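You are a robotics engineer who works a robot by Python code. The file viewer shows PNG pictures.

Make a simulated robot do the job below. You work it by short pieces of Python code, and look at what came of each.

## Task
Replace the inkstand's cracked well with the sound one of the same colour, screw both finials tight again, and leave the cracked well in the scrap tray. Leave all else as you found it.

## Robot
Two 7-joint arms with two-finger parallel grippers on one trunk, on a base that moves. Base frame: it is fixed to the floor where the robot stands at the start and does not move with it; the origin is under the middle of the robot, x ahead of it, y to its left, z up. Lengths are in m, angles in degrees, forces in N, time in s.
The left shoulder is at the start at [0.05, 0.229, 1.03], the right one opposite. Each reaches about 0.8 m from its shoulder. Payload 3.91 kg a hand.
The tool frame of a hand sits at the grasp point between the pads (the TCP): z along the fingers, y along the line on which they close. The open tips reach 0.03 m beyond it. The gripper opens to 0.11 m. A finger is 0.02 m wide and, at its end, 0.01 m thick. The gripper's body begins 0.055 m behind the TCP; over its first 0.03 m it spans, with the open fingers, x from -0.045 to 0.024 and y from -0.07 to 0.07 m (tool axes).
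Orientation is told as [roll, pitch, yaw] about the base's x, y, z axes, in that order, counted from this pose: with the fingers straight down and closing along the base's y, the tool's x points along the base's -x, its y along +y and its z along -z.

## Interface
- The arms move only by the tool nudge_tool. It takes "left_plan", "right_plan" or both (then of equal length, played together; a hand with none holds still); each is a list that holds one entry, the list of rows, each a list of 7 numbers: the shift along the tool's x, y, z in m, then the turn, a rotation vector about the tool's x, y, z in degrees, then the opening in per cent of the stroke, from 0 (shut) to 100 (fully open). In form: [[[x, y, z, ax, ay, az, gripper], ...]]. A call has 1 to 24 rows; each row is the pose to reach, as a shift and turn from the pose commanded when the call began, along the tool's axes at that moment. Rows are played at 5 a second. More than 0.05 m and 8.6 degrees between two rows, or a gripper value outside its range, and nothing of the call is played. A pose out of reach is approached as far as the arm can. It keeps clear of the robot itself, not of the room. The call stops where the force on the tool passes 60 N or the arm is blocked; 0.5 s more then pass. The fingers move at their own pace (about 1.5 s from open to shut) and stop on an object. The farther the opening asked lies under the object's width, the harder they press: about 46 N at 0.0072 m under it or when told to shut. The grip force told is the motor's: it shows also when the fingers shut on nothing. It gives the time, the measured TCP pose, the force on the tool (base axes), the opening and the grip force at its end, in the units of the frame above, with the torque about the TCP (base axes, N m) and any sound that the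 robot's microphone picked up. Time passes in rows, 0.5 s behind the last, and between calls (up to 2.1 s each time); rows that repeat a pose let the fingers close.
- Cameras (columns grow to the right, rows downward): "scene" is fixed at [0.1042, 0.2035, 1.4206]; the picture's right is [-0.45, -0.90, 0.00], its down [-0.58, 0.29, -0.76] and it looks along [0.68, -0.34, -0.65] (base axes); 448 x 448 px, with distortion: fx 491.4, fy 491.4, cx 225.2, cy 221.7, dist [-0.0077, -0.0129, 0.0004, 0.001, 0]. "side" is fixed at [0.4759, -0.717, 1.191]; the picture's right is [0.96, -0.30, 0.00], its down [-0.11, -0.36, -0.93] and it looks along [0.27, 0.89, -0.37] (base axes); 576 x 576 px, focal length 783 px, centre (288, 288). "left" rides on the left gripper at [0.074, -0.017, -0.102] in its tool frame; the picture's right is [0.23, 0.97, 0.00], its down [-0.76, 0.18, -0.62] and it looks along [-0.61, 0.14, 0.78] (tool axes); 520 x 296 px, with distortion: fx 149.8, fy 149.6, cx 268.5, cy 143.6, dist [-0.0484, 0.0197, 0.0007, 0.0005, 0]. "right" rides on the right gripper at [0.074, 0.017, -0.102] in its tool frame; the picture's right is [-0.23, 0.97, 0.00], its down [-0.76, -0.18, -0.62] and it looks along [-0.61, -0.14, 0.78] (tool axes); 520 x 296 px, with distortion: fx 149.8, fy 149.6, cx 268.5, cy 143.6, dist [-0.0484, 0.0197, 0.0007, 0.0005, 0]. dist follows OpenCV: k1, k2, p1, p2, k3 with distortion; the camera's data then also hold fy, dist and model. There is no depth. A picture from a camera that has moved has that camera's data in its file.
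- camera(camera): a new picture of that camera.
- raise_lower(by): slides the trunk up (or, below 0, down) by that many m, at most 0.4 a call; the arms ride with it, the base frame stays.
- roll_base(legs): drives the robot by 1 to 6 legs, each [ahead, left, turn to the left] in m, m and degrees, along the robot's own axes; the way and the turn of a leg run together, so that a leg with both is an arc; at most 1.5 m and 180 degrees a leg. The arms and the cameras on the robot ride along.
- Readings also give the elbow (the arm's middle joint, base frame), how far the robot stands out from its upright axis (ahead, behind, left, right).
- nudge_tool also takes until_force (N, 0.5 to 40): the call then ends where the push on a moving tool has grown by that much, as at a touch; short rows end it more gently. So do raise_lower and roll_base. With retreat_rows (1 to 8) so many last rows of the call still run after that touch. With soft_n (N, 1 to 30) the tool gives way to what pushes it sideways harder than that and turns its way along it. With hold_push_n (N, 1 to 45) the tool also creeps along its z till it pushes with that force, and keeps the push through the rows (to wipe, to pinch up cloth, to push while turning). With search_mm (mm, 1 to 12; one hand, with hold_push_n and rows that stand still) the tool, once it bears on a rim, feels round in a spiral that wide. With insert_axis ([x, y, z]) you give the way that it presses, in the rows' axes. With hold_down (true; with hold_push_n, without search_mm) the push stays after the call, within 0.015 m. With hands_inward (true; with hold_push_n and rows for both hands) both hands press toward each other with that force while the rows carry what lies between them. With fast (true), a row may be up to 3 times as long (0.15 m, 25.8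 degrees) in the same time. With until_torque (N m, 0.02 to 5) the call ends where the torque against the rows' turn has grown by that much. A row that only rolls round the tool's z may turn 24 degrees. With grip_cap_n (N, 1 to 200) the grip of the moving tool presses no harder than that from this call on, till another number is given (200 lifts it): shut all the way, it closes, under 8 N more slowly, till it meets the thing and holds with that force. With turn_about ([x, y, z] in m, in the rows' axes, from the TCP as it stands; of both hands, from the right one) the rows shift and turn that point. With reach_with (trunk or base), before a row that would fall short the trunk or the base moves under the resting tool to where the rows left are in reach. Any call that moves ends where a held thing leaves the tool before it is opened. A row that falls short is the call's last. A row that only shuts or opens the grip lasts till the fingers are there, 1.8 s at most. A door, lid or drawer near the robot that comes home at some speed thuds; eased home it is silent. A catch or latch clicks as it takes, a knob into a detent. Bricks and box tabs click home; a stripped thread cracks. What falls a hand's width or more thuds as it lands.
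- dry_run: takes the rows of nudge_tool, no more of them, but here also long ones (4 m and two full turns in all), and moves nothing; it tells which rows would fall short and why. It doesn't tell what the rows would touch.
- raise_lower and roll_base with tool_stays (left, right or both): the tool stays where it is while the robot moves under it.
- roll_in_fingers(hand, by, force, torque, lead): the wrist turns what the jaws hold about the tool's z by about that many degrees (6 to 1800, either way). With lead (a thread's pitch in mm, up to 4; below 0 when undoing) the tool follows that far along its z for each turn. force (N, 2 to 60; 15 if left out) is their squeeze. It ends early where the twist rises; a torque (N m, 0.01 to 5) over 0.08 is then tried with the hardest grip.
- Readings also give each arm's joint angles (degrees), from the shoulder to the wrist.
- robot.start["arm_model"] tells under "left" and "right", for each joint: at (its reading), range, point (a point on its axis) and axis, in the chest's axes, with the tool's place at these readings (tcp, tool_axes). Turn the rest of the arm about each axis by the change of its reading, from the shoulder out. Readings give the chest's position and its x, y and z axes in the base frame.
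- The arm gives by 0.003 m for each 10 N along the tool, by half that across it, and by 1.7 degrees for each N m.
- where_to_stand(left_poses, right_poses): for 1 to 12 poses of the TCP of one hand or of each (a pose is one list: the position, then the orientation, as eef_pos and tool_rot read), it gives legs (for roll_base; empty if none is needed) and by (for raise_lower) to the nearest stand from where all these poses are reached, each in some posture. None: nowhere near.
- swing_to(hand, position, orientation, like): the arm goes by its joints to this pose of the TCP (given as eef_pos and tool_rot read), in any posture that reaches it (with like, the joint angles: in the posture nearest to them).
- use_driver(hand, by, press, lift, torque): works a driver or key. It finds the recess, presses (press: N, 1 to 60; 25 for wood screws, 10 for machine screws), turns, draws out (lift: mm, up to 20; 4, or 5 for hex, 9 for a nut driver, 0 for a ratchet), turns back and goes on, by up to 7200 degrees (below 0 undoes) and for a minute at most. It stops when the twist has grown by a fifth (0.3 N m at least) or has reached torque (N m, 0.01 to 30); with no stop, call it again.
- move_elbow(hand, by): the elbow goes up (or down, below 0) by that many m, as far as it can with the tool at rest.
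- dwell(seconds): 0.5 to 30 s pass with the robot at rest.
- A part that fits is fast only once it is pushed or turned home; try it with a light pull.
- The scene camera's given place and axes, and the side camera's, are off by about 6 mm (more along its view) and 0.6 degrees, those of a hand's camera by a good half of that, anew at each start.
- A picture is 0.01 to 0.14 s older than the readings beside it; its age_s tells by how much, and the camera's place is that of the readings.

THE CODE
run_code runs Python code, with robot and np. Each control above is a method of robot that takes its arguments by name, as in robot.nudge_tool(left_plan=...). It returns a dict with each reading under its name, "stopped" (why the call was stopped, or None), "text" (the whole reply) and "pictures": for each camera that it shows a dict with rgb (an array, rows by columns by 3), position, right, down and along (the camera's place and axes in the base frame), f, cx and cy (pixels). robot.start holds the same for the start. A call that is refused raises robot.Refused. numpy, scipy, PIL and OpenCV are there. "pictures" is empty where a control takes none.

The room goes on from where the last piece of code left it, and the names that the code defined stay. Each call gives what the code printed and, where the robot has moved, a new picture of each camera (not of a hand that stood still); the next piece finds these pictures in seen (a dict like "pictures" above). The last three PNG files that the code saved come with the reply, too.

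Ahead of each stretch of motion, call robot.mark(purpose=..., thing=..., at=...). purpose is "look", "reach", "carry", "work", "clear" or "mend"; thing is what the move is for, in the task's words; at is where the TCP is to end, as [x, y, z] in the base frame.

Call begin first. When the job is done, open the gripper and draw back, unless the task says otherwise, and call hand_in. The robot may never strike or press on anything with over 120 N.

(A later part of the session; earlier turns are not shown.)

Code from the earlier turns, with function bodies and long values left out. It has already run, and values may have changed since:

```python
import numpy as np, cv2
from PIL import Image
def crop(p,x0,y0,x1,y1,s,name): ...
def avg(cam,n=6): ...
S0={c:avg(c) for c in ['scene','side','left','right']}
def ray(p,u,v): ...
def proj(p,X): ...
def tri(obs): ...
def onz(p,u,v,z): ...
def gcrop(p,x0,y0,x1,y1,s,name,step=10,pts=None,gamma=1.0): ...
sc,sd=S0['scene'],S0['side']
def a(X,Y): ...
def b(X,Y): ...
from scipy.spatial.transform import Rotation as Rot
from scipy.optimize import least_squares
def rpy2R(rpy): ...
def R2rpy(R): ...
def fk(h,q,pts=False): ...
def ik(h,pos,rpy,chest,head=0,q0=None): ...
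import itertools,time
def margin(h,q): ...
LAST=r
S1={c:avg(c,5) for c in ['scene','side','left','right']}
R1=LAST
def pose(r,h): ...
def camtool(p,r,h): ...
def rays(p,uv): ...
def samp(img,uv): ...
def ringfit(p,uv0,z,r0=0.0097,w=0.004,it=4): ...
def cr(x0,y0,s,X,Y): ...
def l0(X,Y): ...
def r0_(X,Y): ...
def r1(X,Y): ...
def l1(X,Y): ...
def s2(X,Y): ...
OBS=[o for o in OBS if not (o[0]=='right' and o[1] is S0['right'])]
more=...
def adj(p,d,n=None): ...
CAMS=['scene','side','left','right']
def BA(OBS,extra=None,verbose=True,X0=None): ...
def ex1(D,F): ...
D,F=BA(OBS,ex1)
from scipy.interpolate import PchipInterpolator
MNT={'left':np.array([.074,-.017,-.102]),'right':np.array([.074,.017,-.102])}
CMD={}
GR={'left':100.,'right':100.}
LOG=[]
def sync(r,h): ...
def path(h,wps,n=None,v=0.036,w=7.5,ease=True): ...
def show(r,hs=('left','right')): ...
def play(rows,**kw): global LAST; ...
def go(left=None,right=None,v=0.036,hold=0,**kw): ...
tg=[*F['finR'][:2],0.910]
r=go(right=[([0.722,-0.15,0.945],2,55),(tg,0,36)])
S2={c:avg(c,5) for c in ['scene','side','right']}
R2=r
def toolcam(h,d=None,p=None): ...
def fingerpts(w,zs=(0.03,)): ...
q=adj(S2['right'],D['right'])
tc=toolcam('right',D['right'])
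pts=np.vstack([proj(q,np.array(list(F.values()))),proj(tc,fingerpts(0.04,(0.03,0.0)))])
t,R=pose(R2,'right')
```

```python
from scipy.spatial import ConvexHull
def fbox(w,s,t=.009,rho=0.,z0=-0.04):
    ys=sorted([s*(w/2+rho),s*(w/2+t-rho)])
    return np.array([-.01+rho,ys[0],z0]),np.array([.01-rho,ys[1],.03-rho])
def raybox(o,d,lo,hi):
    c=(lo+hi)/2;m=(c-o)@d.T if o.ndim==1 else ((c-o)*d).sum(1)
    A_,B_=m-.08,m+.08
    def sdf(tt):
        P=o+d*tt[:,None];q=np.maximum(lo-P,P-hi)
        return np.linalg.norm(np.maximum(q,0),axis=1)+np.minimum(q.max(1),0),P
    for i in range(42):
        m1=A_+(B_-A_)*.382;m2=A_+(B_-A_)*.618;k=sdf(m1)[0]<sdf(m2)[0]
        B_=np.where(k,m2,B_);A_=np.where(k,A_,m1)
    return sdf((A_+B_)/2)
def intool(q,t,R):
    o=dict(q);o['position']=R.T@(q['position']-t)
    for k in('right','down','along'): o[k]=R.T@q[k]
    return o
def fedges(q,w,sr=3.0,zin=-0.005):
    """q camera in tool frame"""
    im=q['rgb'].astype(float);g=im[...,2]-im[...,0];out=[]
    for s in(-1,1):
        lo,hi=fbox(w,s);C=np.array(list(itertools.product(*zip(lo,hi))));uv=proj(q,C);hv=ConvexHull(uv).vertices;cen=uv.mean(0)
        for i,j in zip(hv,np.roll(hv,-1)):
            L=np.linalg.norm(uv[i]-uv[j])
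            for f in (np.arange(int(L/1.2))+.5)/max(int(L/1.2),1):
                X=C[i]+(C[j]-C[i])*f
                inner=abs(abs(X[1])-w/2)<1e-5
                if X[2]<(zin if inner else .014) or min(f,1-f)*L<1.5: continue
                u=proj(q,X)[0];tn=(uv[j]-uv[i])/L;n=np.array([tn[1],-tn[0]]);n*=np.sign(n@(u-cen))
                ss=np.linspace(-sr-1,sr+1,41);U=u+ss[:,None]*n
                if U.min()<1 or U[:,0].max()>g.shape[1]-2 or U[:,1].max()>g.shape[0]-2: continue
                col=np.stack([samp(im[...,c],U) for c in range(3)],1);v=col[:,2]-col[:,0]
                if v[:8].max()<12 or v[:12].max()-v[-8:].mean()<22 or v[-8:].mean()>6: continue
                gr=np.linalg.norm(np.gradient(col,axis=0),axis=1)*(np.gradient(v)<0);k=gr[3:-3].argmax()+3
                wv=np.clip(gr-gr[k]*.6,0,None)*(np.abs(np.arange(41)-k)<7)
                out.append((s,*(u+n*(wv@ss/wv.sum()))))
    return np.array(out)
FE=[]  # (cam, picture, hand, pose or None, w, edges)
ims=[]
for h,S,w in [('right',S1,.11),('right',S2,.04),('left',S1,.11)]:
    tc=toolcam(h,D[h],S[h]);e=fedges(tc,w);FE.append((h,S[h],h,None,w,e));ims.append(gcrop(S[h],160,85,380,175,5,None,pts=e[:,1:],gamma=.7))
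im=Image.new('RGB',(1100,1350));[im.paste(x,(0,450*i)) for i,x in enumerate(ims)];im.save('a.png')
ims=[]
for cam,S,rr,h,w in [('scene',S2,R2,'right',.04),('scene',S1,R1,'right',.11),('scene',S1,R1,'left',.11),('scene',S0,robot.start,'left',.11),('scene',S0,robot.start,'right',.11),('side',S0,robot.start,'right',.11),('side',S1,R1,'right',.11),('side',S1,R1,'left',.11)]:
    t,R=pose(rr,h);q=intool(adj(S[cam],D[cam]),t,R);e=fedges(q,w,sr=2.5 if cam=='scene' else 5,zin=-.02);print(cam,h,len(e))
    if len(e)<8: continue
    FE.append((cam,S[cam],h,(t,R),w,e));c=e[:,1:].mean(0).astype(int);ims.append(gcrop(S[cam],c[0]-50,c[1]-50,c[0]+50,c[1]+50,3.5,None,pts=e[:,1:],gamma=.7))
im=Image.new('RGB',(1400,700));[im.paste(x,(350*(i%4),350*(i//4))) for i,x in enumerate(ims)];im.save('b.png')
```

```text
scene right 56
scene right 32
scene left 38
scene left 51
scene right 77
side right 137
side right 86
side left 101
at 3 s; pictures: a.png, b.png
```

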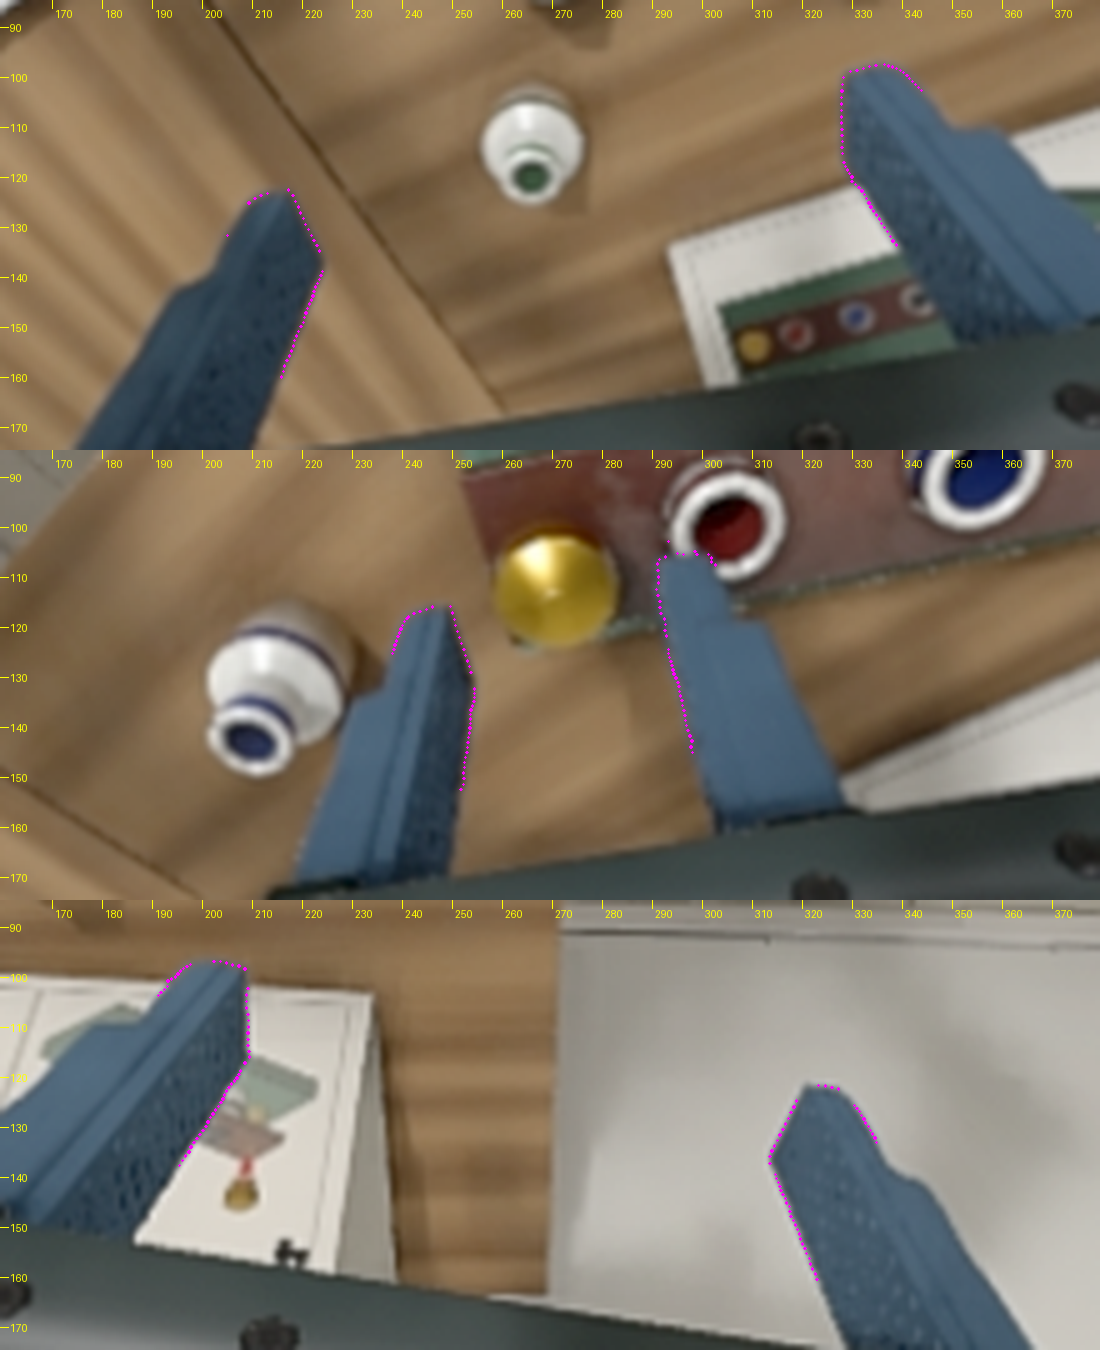

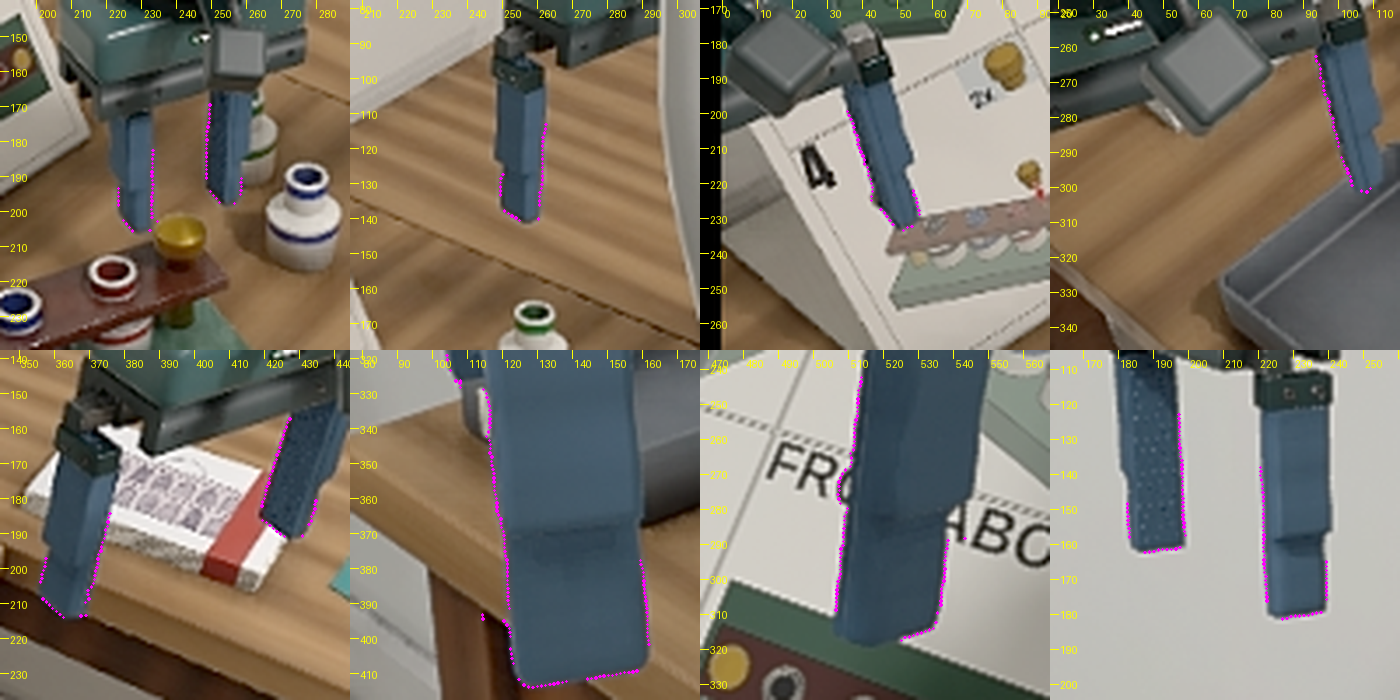

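```python
def ca(X,Y): return cr(195,50,7.5,X,Y)
def cc(X,Y): return cr(330,0,6,X,Y)
p=S2['right']
for f,uv,z in [('red',ca(829,376),.85),('blue',cc(160,533),.85),('black',cc(500,458),.85),('spB',ca(113,698),.833)]:
    u,r0,e=ringfit(p,uv,z);print(f,np.round(uv,1),u.round(2),round(r0,4),round(e,5));OBS.append(('right',p,f,u if f in('blue','black') else (u+uv)/2,.3))
for f,uv,s in [('finR',ca(568,478),.5),('finL',cc(908,392),1.2),('baseFR',ca(368,80),.7),('yokeFR',ca(429,304),.7),('yokeFL',cc(980,168),1.2)]: OBS.append(('right',p,f,np.array(uv),s))
def BA2(OBS,FE,extra=None,X0=None,verbose=True):
    feats=sorted({o[2] for o in OBS});pics=[]
    for o in OBS:
        if o[0] in('left','right') and not any(o[1] is p for p in pics): pics.append(o[1])
    pi=[next((i for i,p in enumerate(pics) if p is o[1]),-1) for o in OBS]
    F0=np.array([(X0[f] if X0 and f in X0 else tri([(o[1],*o[3]) for o in OBS if o[2]==f])[0]) for f in feats])
    sig=np.array([[.004,.004,.007,.007,.007,.007]]*2+[[.002,.002,.003,.004,.004,.004]]*2);sn=np.array([.0006]*3+[.001]*3)
    n1=24;n2=n1+6*len(pics);n3=n2+3*len(FE);n4=n3+3
    def un(x): return x[:n1].reshape(4,6)*sig,x[n1:n2].reshape(-1,6)*sn,x[n2:n3].reshape(-1,3)*.0008,np.array([.0095,.001,0])+x[n3:n4]*[.001,.0007,.0003],F0+x[n4:].reshape(-1,3)*1e-3
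    groups={}
    for j,(o,i) in enumerate(zip(OBS,pi)): groups.setdefault((o[0],id(o[1]),i),[]).append(j)
    ident=dict(right=np.array([1.,0,0]),down=np.array([0,1.,0]),along=np.array([0,0,1.]))
    LR=[rays({**fe[1],**ident},fe[5][::2,1:]) for fe in FE]
    def f(x):
        D,N,M,(t_,rho,dw),F=un(x);out=np.zeros((len(OBS),2))
        for (cam,_,i),js in groups.items():
            q=adj(OBS[js[0]][1],D[CAMS.index(cam)],N[i] if i>=0 else None)
            out[js]=(proj(q,F[[feats.index(OBS[j][2]) for j in js]])-np.array([OBS[j][3] for j in js]))/np.array([[OBS[j][4]] for j in js])
        O=[];Dd=[];Sg=[];LO=[];HI=[]
        for (cam,p,h,tp,w,e),m,lr in zip(FE,M,LR):
            d=D[CAMS.index(cam)]
            q=toolcam(h,d,p) if tp is None else intool(adj(p,d),tp[0]+m,tp[1])
            dd=lr@np.stack([q['right'],q['down'],q['along']]);s=e[::2,0]
            bx={k:fbox(w+dw,k,t_,rho) for k in(-1,1)}
            O.append(np.tile(q['position'],(len(s),1)));Dd.append(dd);LO.append([bx[k][0] for k in s]);HI.append([bx[k][1] for k in s])
            Sg.append(np.full(len(s),max(np.linalg.norm(q['position']-[0,0,.02])/q['f']*.9,.0007)))
        fe=(raybox(np.vstack(O),np.vstack(Dd),np.vstack(LO),np.vstack(HI))[0]-rho)/np.concatenate(Sg)
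        ex=extra(dict(zip(CAMS,D)),dict(zip(feats,F))) if extra else []
        f.fe=fe
        return np.r_[out.ravel(),x[:n4],ex,fe]
    s=least_squares(f,np.zeros(n4+3*len(feats)),loss='soft_l1',f_scale=1.5,jac=lambda x:(lambda f0:np.stack([(f(x+1e-2*e)-f0)/1e-2 for e in np.eye(len(x))],1))(f(x)),max_nfev=12)
    D,N,M,sh,F=un(s.x);C=np.linalg.inv(s.jac.T@s.jac);sd_=np.sqrt(np.diag(C));f(s.x)
    if verbose:
        for c,d in zip(CAMS,D): print(c,(d[:3]*1000).round(1),np.degrees(d[3:]).round(2))
        for k,(ff,X) in enumerate(zip(feats,F)): print(ff,X.round(4),sd_[n4+3*k:n4+3*k+3].round(1))
        res=s.fun[:2*len(OBS)].reshape(-1,2);print('rms',np.sqrt((res**2).mean()).round(2),'fe',np.sqrt((f.fe**2).mean()).round(2),'shape',sh.round(4))
        print('noise',(N[:,:3]*1000).round(1).tolist(),(M*1000).round(1).tolist())
    BA2.N={id(p):n for p,n in zip(pics,N)}
    return dict(zip(CAMS,D)),dict(zip(feats,F))
t0=time.time();D,F=BA2(OBS,FE,ex1,F);print(time.time()-t0)
q=adj(S2['right'],D['right'],BA2.N[id(S2['right'])]);tc=toolcam('right',D['right'])
def w2tool(X,q,tc):
    A=np.stack([q['right'],q['down'],q['along']]);B=np.stack([tc['right'],tc['down'],tc['along']])
    return tc['position']+B.T@(A@(X-q['position']))
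print('finR in tool',w2tool(F['finR'],q,tc).round(4),CMD['right'][0])
```

```text
red [305.   99.6] [305.12 100.33] 0.0104 0.00026
blue [356.2  88.3] [356.3   88.98] 0.0104 8e-05
black [412.8  75.8] [412.43  76.51] 0.0104 9e-05
spB [209.6 142.6] [209.42 142.77] 0.0105 0.00015
scene [-2.2 -3.4 -6.9] [-0.58  0.13  0.14]
side [-0.7 -2.5 -8.3] [-0.08 -0.2   0.39]
left [ 2.9  2.7 -0.3] [ 0.06 -0.12  0.29]
right [-2.6  0.9 -1.5] [-0.35 -0.14 -0.04]
baseBL [0.7582 0.0826 0.7999] [1.4 1.  0.8]
baseBR [ 0.7632 -0.152   0.7999] [0.9 1.  0.8]
baseFL [0.6586 0.0802 0.7999] [0.7 0.7 0.7]
baseFR [ 0.6641 -0.1543  0.7999] [0.6 0.6 0.7]
black [0.7098 0.0188 0.8507] [0.5 0.5 0.6]
blue [ 0.7108 -0.0362  0.8507] [0.5 0.4 0.6]
finL [0.7082 0.0596 0.8642] [0.7 0.7 0.7]
finR [ 0.7125 -0.1312  0.8642] [0.6 0.6 0.7]
red [ 0.7118 -0.0912  0.8507] [0.5 0.4 0.6]
spB [ 0.7542 -0.2352  0.8344] [0.6 0.5 0.7]
spG [ 0.8402 -0.2431  0.8344] [0.8 0.6 0.7]
yokeBL [0.7317 0.0754 0.8409] [0.8 0.8 0.7]
yokeBR [ 0.7357 -0.1476  0.8409] [0.8 1.1 0.7]
yokeFL [0.6858 0.0754 0.8407] [0.6 0.7 0.7]
yokeFR [ 0.6907 -0.1482  0.8408] [0.6 0.7 0.7]
rms 0.57 fe 0.56 shape [0.0103 0.0015 0.0007]
noise [[-0.0, 0.0, 0.1], [0.3, 0.3, -0.2], [-0.5, -0.1, -0.2], [0.2, -0.0, 0.2], [0.1, 0.5, 0.4]] [[0.0, 0.0, -0.0], [-0.0, 0.0, -0.0], [-0.0, 0.0, 0.0], [0.4, 1.1, -0.1], [-0.2, 0.1, -0.4], [0.0, 0.3, 0.0], [-0.2, -0.6, -0.1], [-0.3, -0.0, -0.2], [0.3, -0.5, -0.5], [-0.3, -0.5, -1.6], [0.4, -0.2, -0.5]]
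7.508231163024902
finR in tool [ 0.0001 -0.0012  0.0428] [ 0.71289938 -0.13029203  0.91      ]
at 3 s; pictures: none, as the robot has not moved
```

```python
t,R=CMD['right'];tg=t+R@np.array([0.0001,-0.0012,0.0248])
robot.mark(purpose='reach',thing='right finial',at=tg.tolist())
rows=path('right',[(tg,None,31)],n=4)
rows+=[rows[-1][:6]+[14]]
r=play({'right':rows})
S3={c:avg(c,4) for c in ['right']};R3=r
gcrop(S3['right'],215,70,345,170,8,'a.png',gamma=.7)
```

```text
dev right [ 0.4 -0.7 -0.5]
stopped: None clock 5.1
right [0.7132, -0.1322, 0.8847] [0.1, 0.0, 0.2] F [-0.6, 1.7, -1.3] T [-0.04, 0.03, 0.01] w 0.0258 46.1 q [94.0, 39.0, -87.3, 96.1, -86.2, 94.8, -109.7]
  | right joints allow a turn about the tool's z of: [280.0, -60.0]
  | chest position: [0.2065, -0.0775, 1.0294]
at 5 s; pictures: scene, right, side, a.png
```

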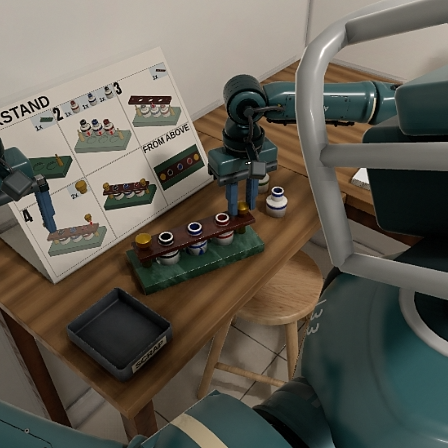

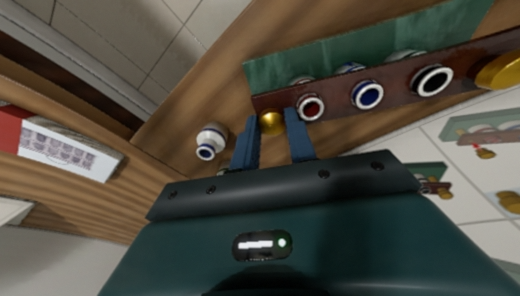

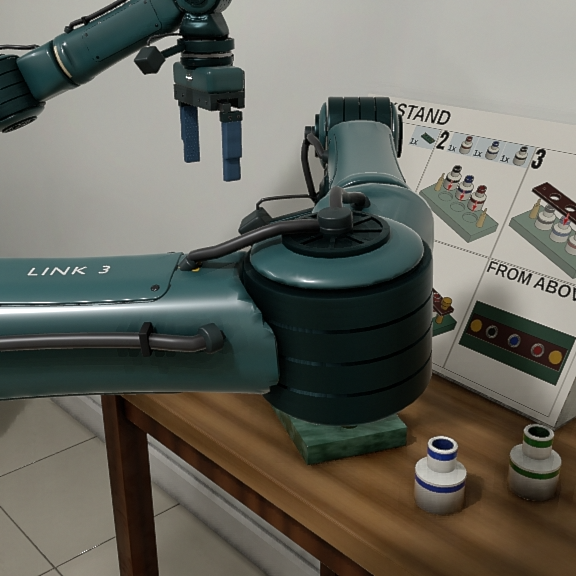

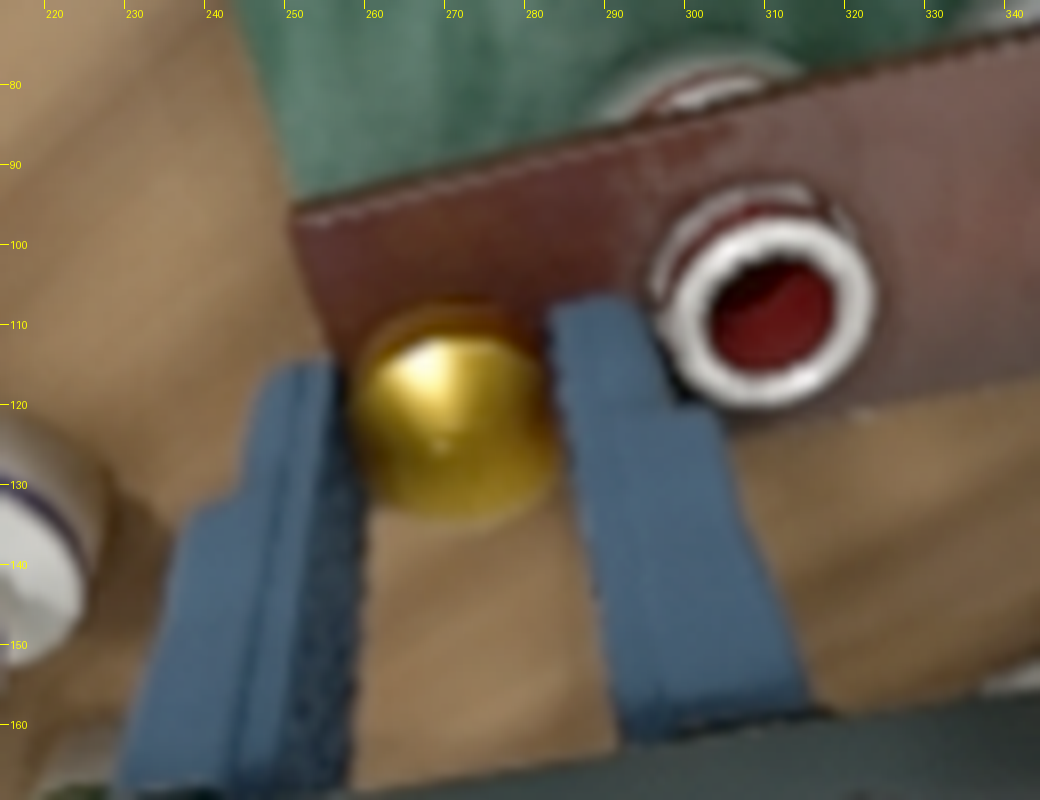

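```python
robot.mark(purpose='work',thing='right finial',at=CMD['right'][0].tolist())
r=play({'right':[[0,0,0,0,0,-a_,14] for a_ in (4,8,12)]},until_torque=0.8)
def standcheck(p=None,pr=True):
    p=p or avg('scene',3);q=adj(p,D['scene']);out={}
    for f in ['black','blue','red']:
        u,r0,e=ringfit(q,proj(q,F[f])[0],F[f][2]);out[f]=onz(q,*u,F[f][2])
        if pr: print(f,((out[f]-F[f])*1000).round(1),round(e*1000,2))
    return out
_=standcheck(S2['scene']);_=standcheck()
```

```text
dev right [ 0.4 -0.6 -0.4]
stopped: None clock 6.1
right [0.7132, -0.1321, 0.8848] [0.0, 0.0, 12.0] F [1.8, 3.5, -0.6] T [-0.02, 0.01, -0.01] w 0.0258 45.5 q [93.7, 39.0, -86.8, 96.1, -86.5, 95.0, -121.6]
  | right joints allow a turn about the tool's z of: [290.0, -50.0]
  | chest position: [0.2066, -0.0774, 1.0294]
black [-0.  -0.1  0. ] 0.17
blue [-0.1 -0.   0. ] 0.14
red [-0.2  0.   0. ] 0.19
black [-0.  -0.1  0. ] 0.17
blue [-0.1 -0.   0. ] 0.15
red [-0.2  0.1  0. ] 0.19
at 6 s; pictures: scene, right, side
```

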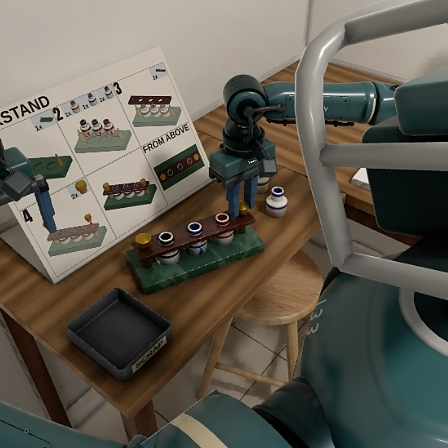

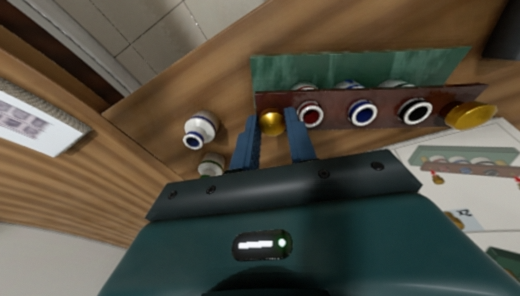

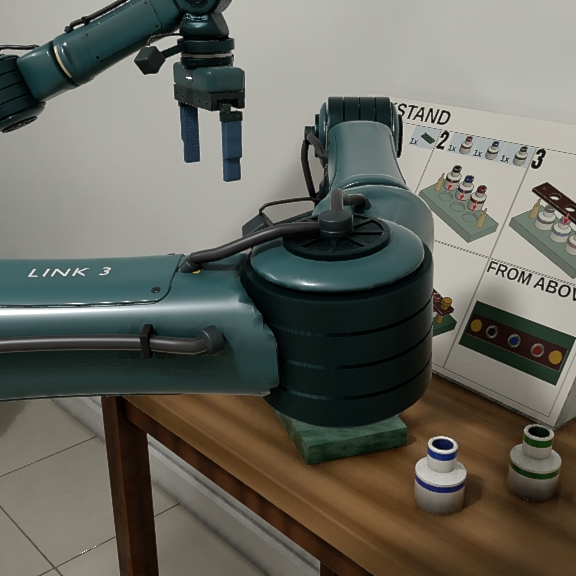

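```python
robot.mark(purpose='work',thing='right finial',at=(CMD['right'][0]+[0,0,0.005]).tolist())
r=robot.roll_in_fingers(hand='right',by=-1800,force=15,lead=-1.0)
LAST=r;LOG.append(r);show(r,['right']);_=standcheck()
S4={c:avg(c,4) for c in ['right','scene']};R4=r
gcrop(S4['right'],215,70,345,170,8,'a.png',gamma=.7)
gcrop(S4['scene'],205,160,285,230,12,'b.png',gamma=.7)
```

```text
stopped: None clock 74.1
right [0.7133, -0.1327, 0.888] [0.6, -0.1, 42.8] F [0.7, 0.6, 0.4] T [0.03, 0.0, 0.02] w 0.0414 0.0 q [83.9, 38.0, -73.9, 96.2, -93.2, 102.3, -152.3]
  | chest position: [0.2079, -0.0767, 1.0343]
  | fingers rolled: -930.0
  | strokes: 6
black [-0.  -0.1  0. ] 0.16
blue [-0.1 -0.   0. ] 0.15
red [ 0.  -0.1  0. ] 0.24
at 74 s; pictures: scene, right, side, a.png, b.png
```

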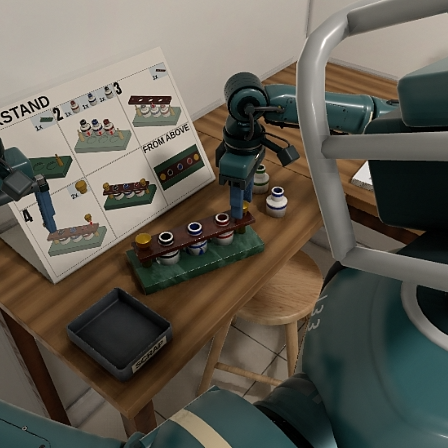

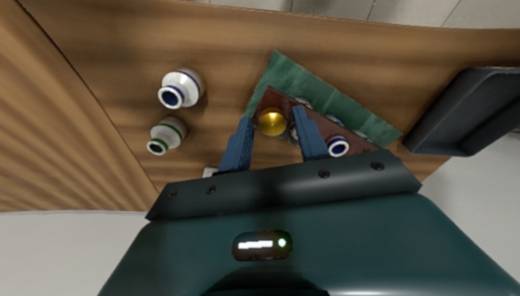

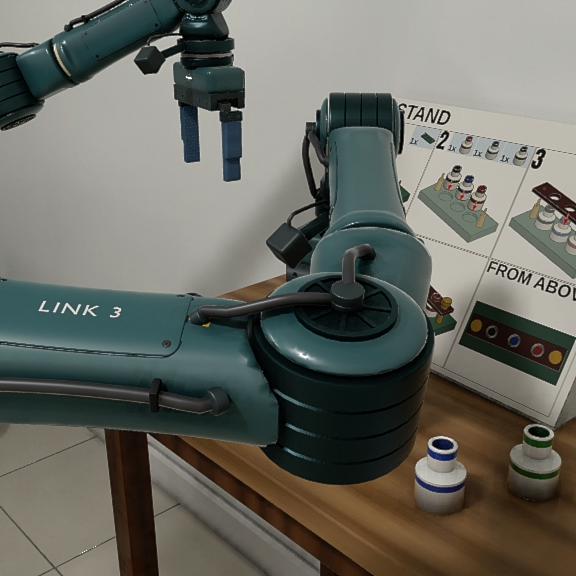

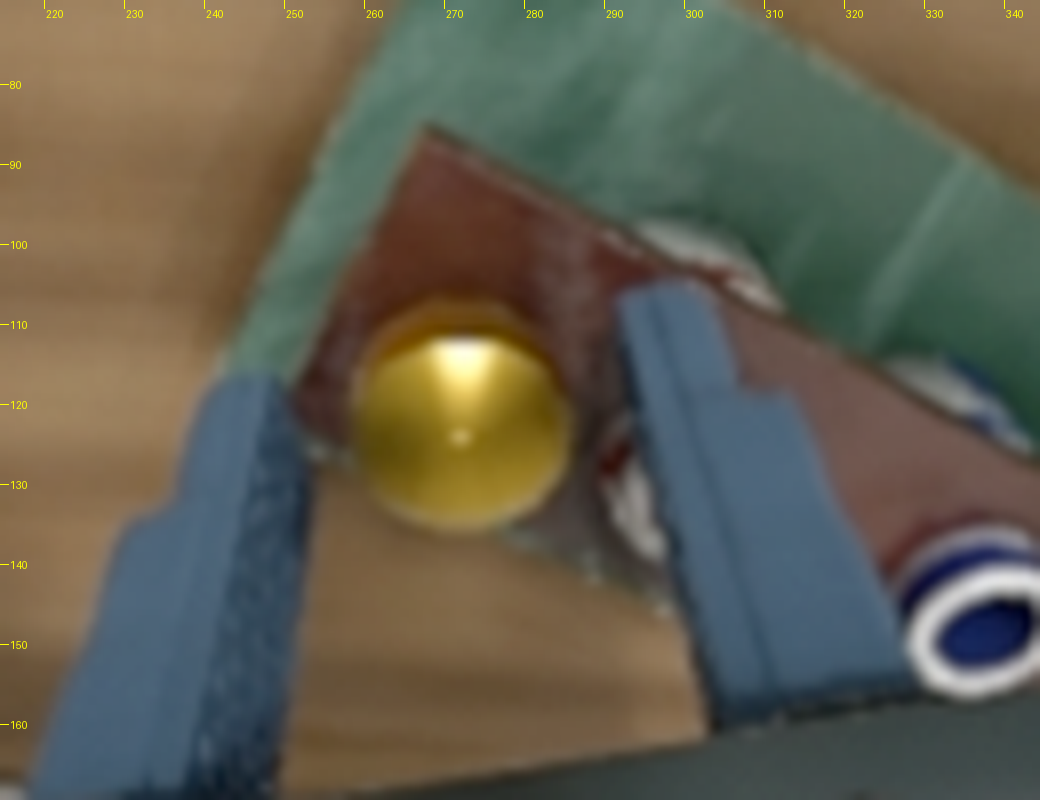

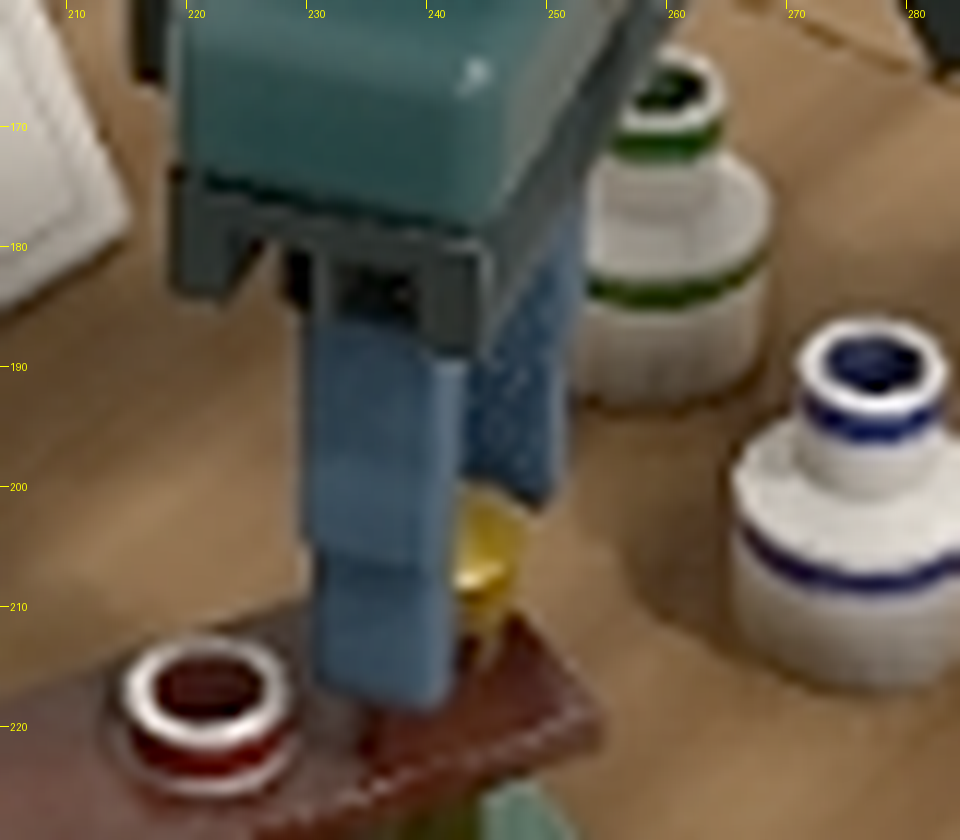

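```python
print(R4['text'])
def finfit(q,c0,up=np.array([0,0,1.]),show_=None,free='xyz',skip=None):
    pass
def circ(c,r,n=60):
    th=np.linspace(0,2*np.pi,n,endpoint=False);return c+r*np.stack([np.cos(th),np.sin(th),0*th],1)
ims=[]
for S,rr in [(S3,R3),(S4,R4)]:
    tc=toolcam('right',D['right'],S['right'])
    pts=np.vstack([proj(tc,circ(np.array([0,0,z]),.013,30)) for z in(0.020,0.030)]+[proj(tc,[0,0,.018])])
    ims.append(gcrop(S['right'],250,100,295,142,13,None,pts=pts,gamma=.7))
im=Image.new('RGB',(1180,550));[im.paste(x,(590*i,0)) for i,x in enumerate(ims)];im.save('a.png')
ims=[gcrop(S['scene'],228,194,256,224,20,None,gamma=.7) for S in (S1,S4)]
im=Image.new('RGB',(1130,600));[im.paste(x,(565*i,0)) for i,x in enumerate(ims)];im.save('b.png')
```

```text
clock: 74.1
left_eef_pos: [0.6687, 0.2543, 0.9902]
left_tool_rot: [0.0, -0.1, 13.1]
left_force: [-0.3, 0.2, 0.0]
left_mean force: [0.07, 0.08, 0.14]
left_torque: [0.03, -0.03, 0.01]
left_grip_width: 0.1099
left_finger_force: 0.1
left_joint angles: [92.9, 35.1, -66.9, 78.6, 87.4, -114.7, 43.5]
left_elbow: [0.423, 0.3752, 1.0561]
right_eef_pos: [0.7133, -0.1327, 0.888]
right_tool_rot: [0.6, -0.1, 42.8]
right_force: [0.7, 0.6, 0.4]
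right_mean force: [0.12, 0.29, 0.0]
right_torque: [0.03, 0.0, 0.02]
right_grip_width: 0.0414
right_finger_force: 0.0
right_joint angles: [83.9, 38.0, -73.9, 96.2, -93.2, 102.3, -152.3]
right_elbow: [0.5957, -0.4015, 1.0134]
trunk travel left (down, up): [-0.25, 0.253]
robot x, y, heading: [0.2055, -0.0801, 12.8]
stands out: [0.574, 0.295, 0.464, 0.473]
chest position: [0.2079, -0.0767, 1.0343]
chest axes: [[0.974, 0.2264, 0.0], [-0.2264, 0.974, 0.0], [0.0, 0.0, 1.0]]
fingers rolled: -930.0
strokes: 6
at 74 s; pictures: a.png, b.png
```

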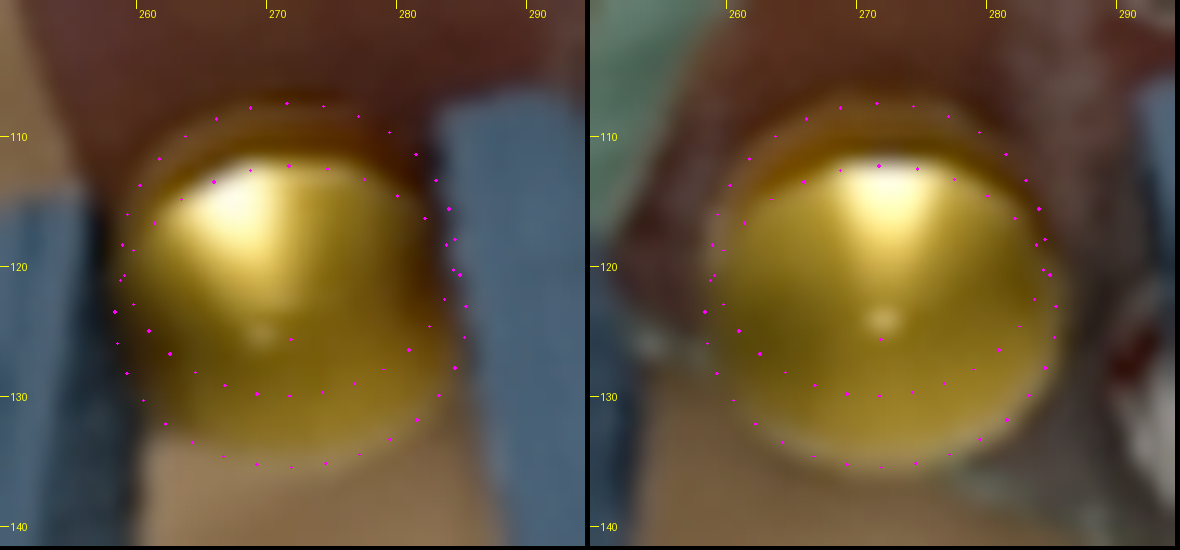

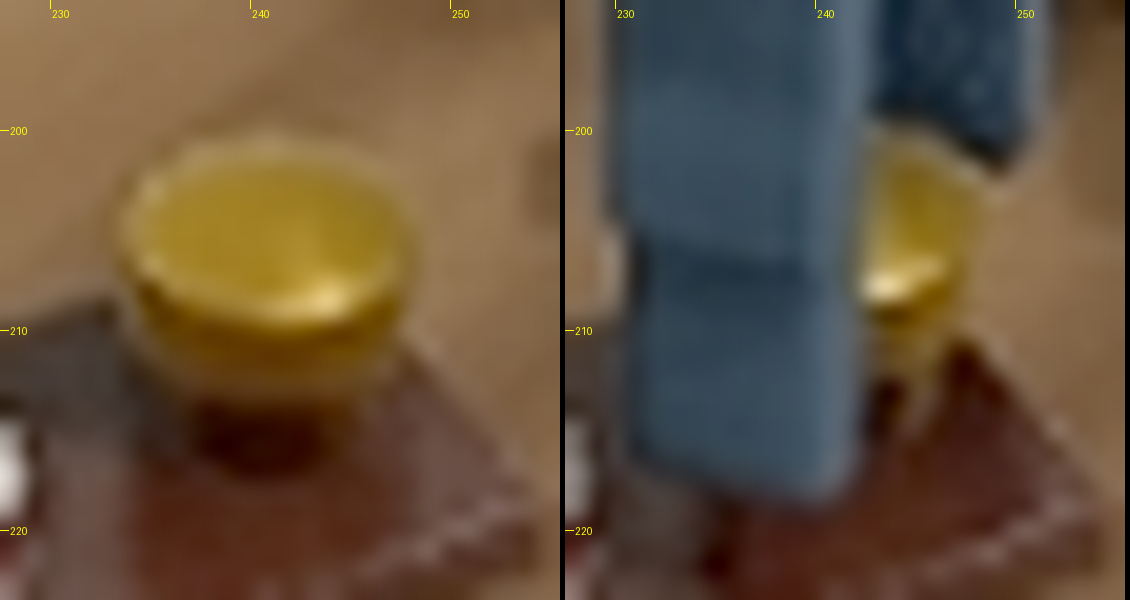

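```python
robot.mark(purpose='work',thing='right finial',at=[0.7130,-0.132,0.892])
r=robot.roll_in_fingers(hand='right',by=-1800,force=15,lead=-1.0)
LAST=r;LOG.append(r);show(r,['right']);_=standcheck()
S5={c:avg(c,4) for c in ['right','scene']};R5=r
def finview(h,p,name=None,z=0.020):
    tc=toolcam(h,D[h],p);c=proj(tc,[0,0,.022])[0].astype(int)
    pts=np.vstack([proj(tc,circ(np.array([0,0,zz]),.013,30)) for zz in(z,z+.01)]+[proj(tc,[0,0,z-.002])])
    return gcrop(p,c[0]-45,c[1]-45,c[0]+45,c[1]+35,10,name,pts=pts,gamma=.7)
finview('right',S5['right'],'a.png')
gcrop(S5['scene'],205,160,285,230,12,'b.png',gamma=.7)
```

```text
stopped: it has come off its thread and is still held clock 103.6
right [0.7121, -0.1313, 0.8926] [0.6, 0.0, 42.8] F [0.2, -0.3, 0.0] T [0.01, 0.0, 0.0] w 0.0259 13.3 q [85.7, 38.0, -74.5, 96.0, -91.6, 102.7, -152.1]
  | chest position: [0.2058, -0.0775, 1.0303]
  | fingers rolled: -360.0
  | strokes: 3
  | stopped: it has come off its thread and is still held
black [-0.  -0.1  0. ] 0.17
blue [-0.1 -0.   0. ] 0.15
red [-0.2 -0.   0. ] 0.18
at 104 s; pictures: scene, right, side, a.png, b.png
```

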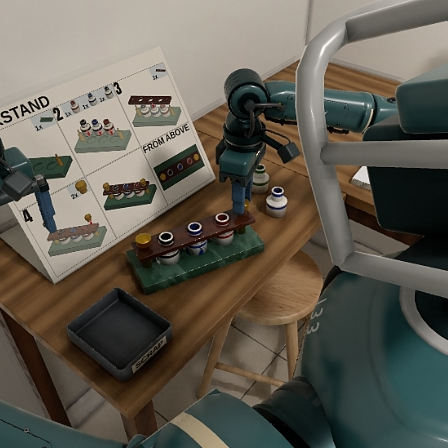

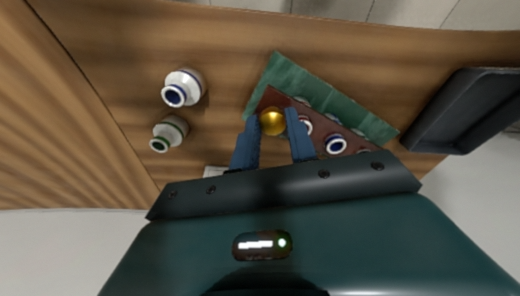

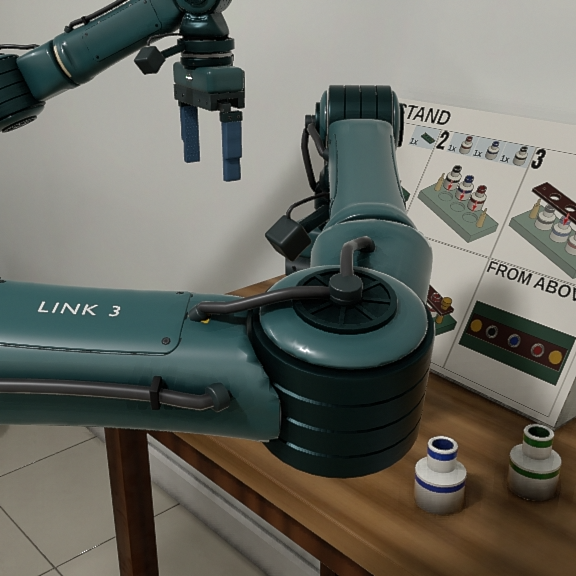

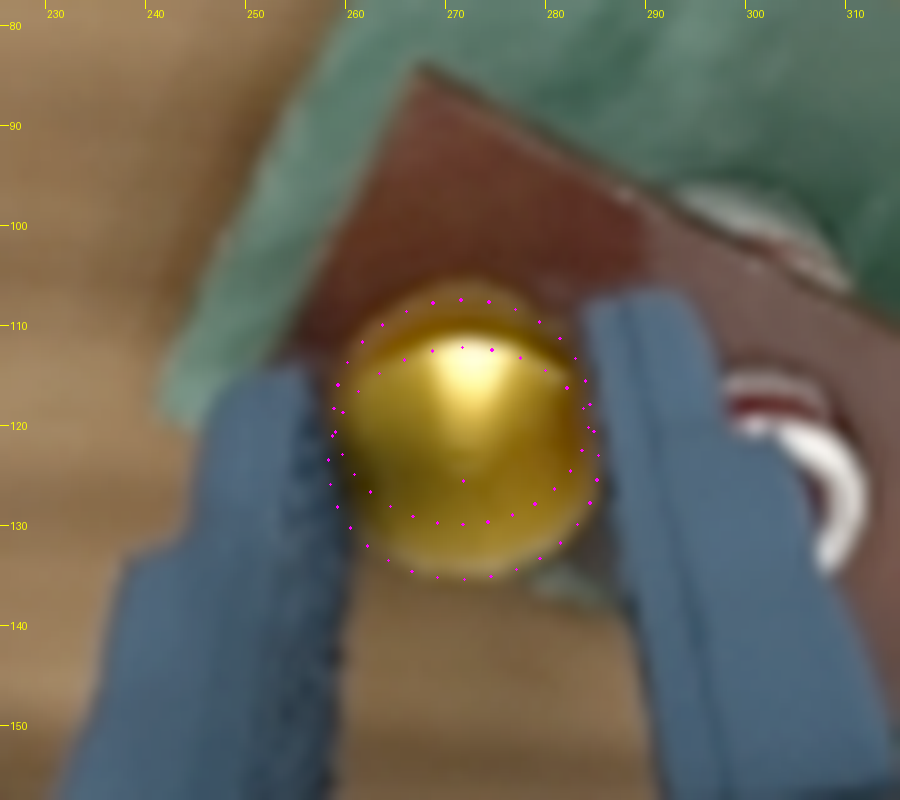

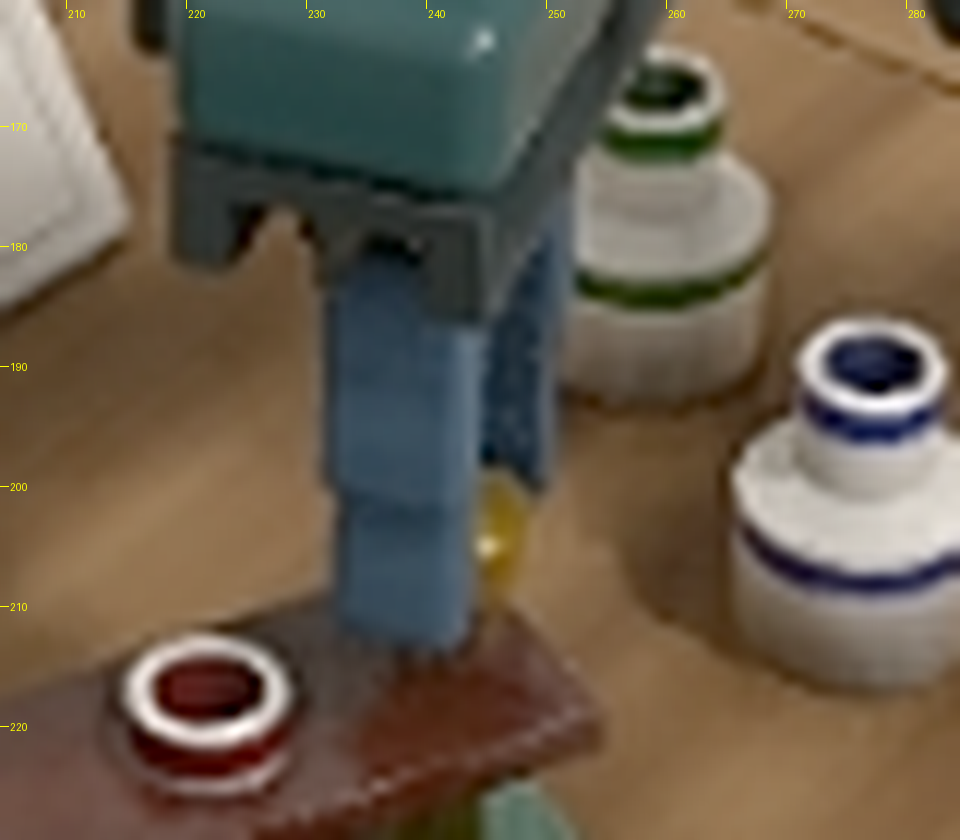

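```python
qs,qd=adj(sc,D['scene']),adj(sd,D['side'])
print('board 3',tri([(qs,117,88),(qd,538,160)]),'2',tri([(qs,57,113),(qd,441,140)]))
print('table z',tri([(qs,*a(863,572)),(qd,*b(465,1140))]), onz(qd,*s2(238,628),.7815), F['spB'])
sync(R5,'right');GR['right']=10.
POSE_OFF_R=pose(R5,'right')
t,R=CMD['right'];ZT=0.7815
PR=np.array([0.803,-0.150]);
hl=[*F['finL'][:2],0.908]
robot.mark(purpose='carry',thing='right finial',at=[*PR,0.827])
r=go(right=[(t+[0,0,0.022],42.8,None),(t+[0.02,-0.004,0.036],None,None),([PR[0]-.008,PR[1],0.90],None,None),([*PR,0.865],None,None),([*PR,0.836],None,None)],
     left=[([0.70,0.09,0.95],2,55),(hl,0,36)],v=0.03,grip_cap_n=20)
S6={c:avg(c,5) for c in ['left','right','scene']};R6=r
```

```text
board 3 (array([ 9.79663844e-01, -6.25950262e-04,  1.00484651e+00]), [0.0008185233814191929, 0.000818523381419115]) 2 (array([0.92770913, 0.12396211, 1.00683232]), [0.0012115429090178353, 0.0012115429090178743])
table z (array([ 0.66410299, -0.15486347,  0.78075786]), [0.0005321273878420003, 0.0005321273878419342]) [ 0.74450943 -0.25591478  0.7815    ] [ 0.75418192 -0.23515125  0.83441967]
dev left [-1.5 -0.  -1.2]
resync right [ 1.3 -0.2  4. ]
stopped: None clock 105.9
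left [0.7067, 0.0596, 0.9068] [0.2, 0.1, -0.1] F [-0.3, 0.3, -0.7] T [0.0, 0.0, 0.02] w 0.0698 0.0 q [95.4, 11.6, -85.8, 72.3, 93.4, -96.9, 48.0]
right [0.8043, -0.1502, 0.84] [0.1, -0.4, 42.7] F [0.1, -0.6, -2.0] T [0.0, -0.01, 0.0] w 0.0258 18.1 q [84.4, 32.7, -80.7, 72.4, -96.3, 94.3, -170.6]
  | left joints allow a turn about the tool's z of: [220.0, -120.0]
  | right joints allow a turn about the tool's z of: [340.0, 0.0]
  | chest position: [0.2058, -0.0775, 1.0303]
at 106 s; pictures: scene, right, left, side
```

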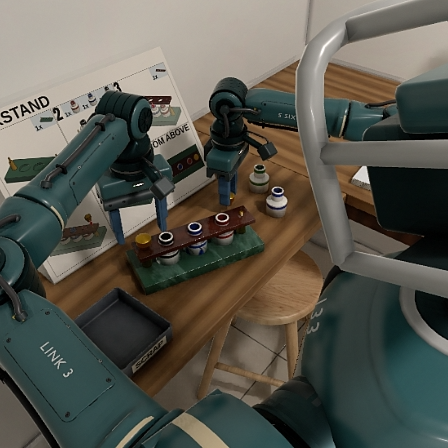

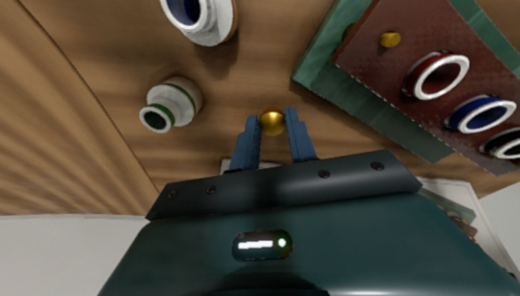

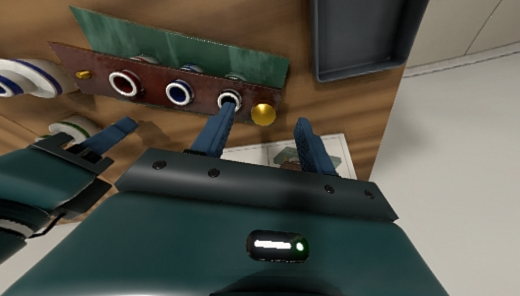

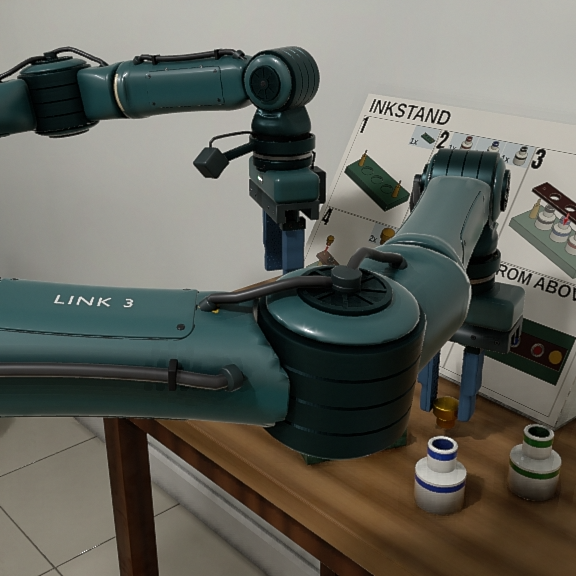

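```python
t,R=CMD['right']
robot.mark(purpose='carry',thing='right finial',at=[*PR,0.826])
rows=path('right',[(t+[0,0,-0.008],[0,0,39],None)],n=2,ease=False)
Rn=rows[-1]
for dz in (0.010,0.012,0.014,0.016,0.018,0.020):
    rows.append([*(R.T@np.array([0,0,-dz])),*Rn[3:6],10])
r=play({'right':rows},until_force=2.5)
print(r['left_grip_width'])
S7={c:avg(c,4) for c in ['left','right','side','scene']};R7=r
gcrop(S7['side'],400,360,500,450,9,'a.png',gamma=.7)
```

```text
resync right [ 0.5 -0.5  2.4]
stopped: stopped in row 8 (right hand): the force on the tool changed by as much as was asked; the commanded pose now lies on the row's line, as far along as the tool got clock 108.3
right [0.8048, -0.1507, 0.8224] [-0.1, 0.2, 39.1] F [-0.9, -1.1, -0.2] T [-0.03, 0.0, -0.01] w 0.0258 17.7 q [83.1, 32.4, -81.3, 72.0, -97.2, 93.1, -167.1]
  | right joints allow a turn about the tool's z of: [340.0, 0.0]
  | chest position: [0.2057, -0.0775, 1.0303]
  | stopped in row 8 (right hand): the force on the tool changed by as much as was asked; the commanded pose now lies on the row's line, as far along as the tool got
0.0408
at 108 s; pictures: scene, right, left, side, a.png
```

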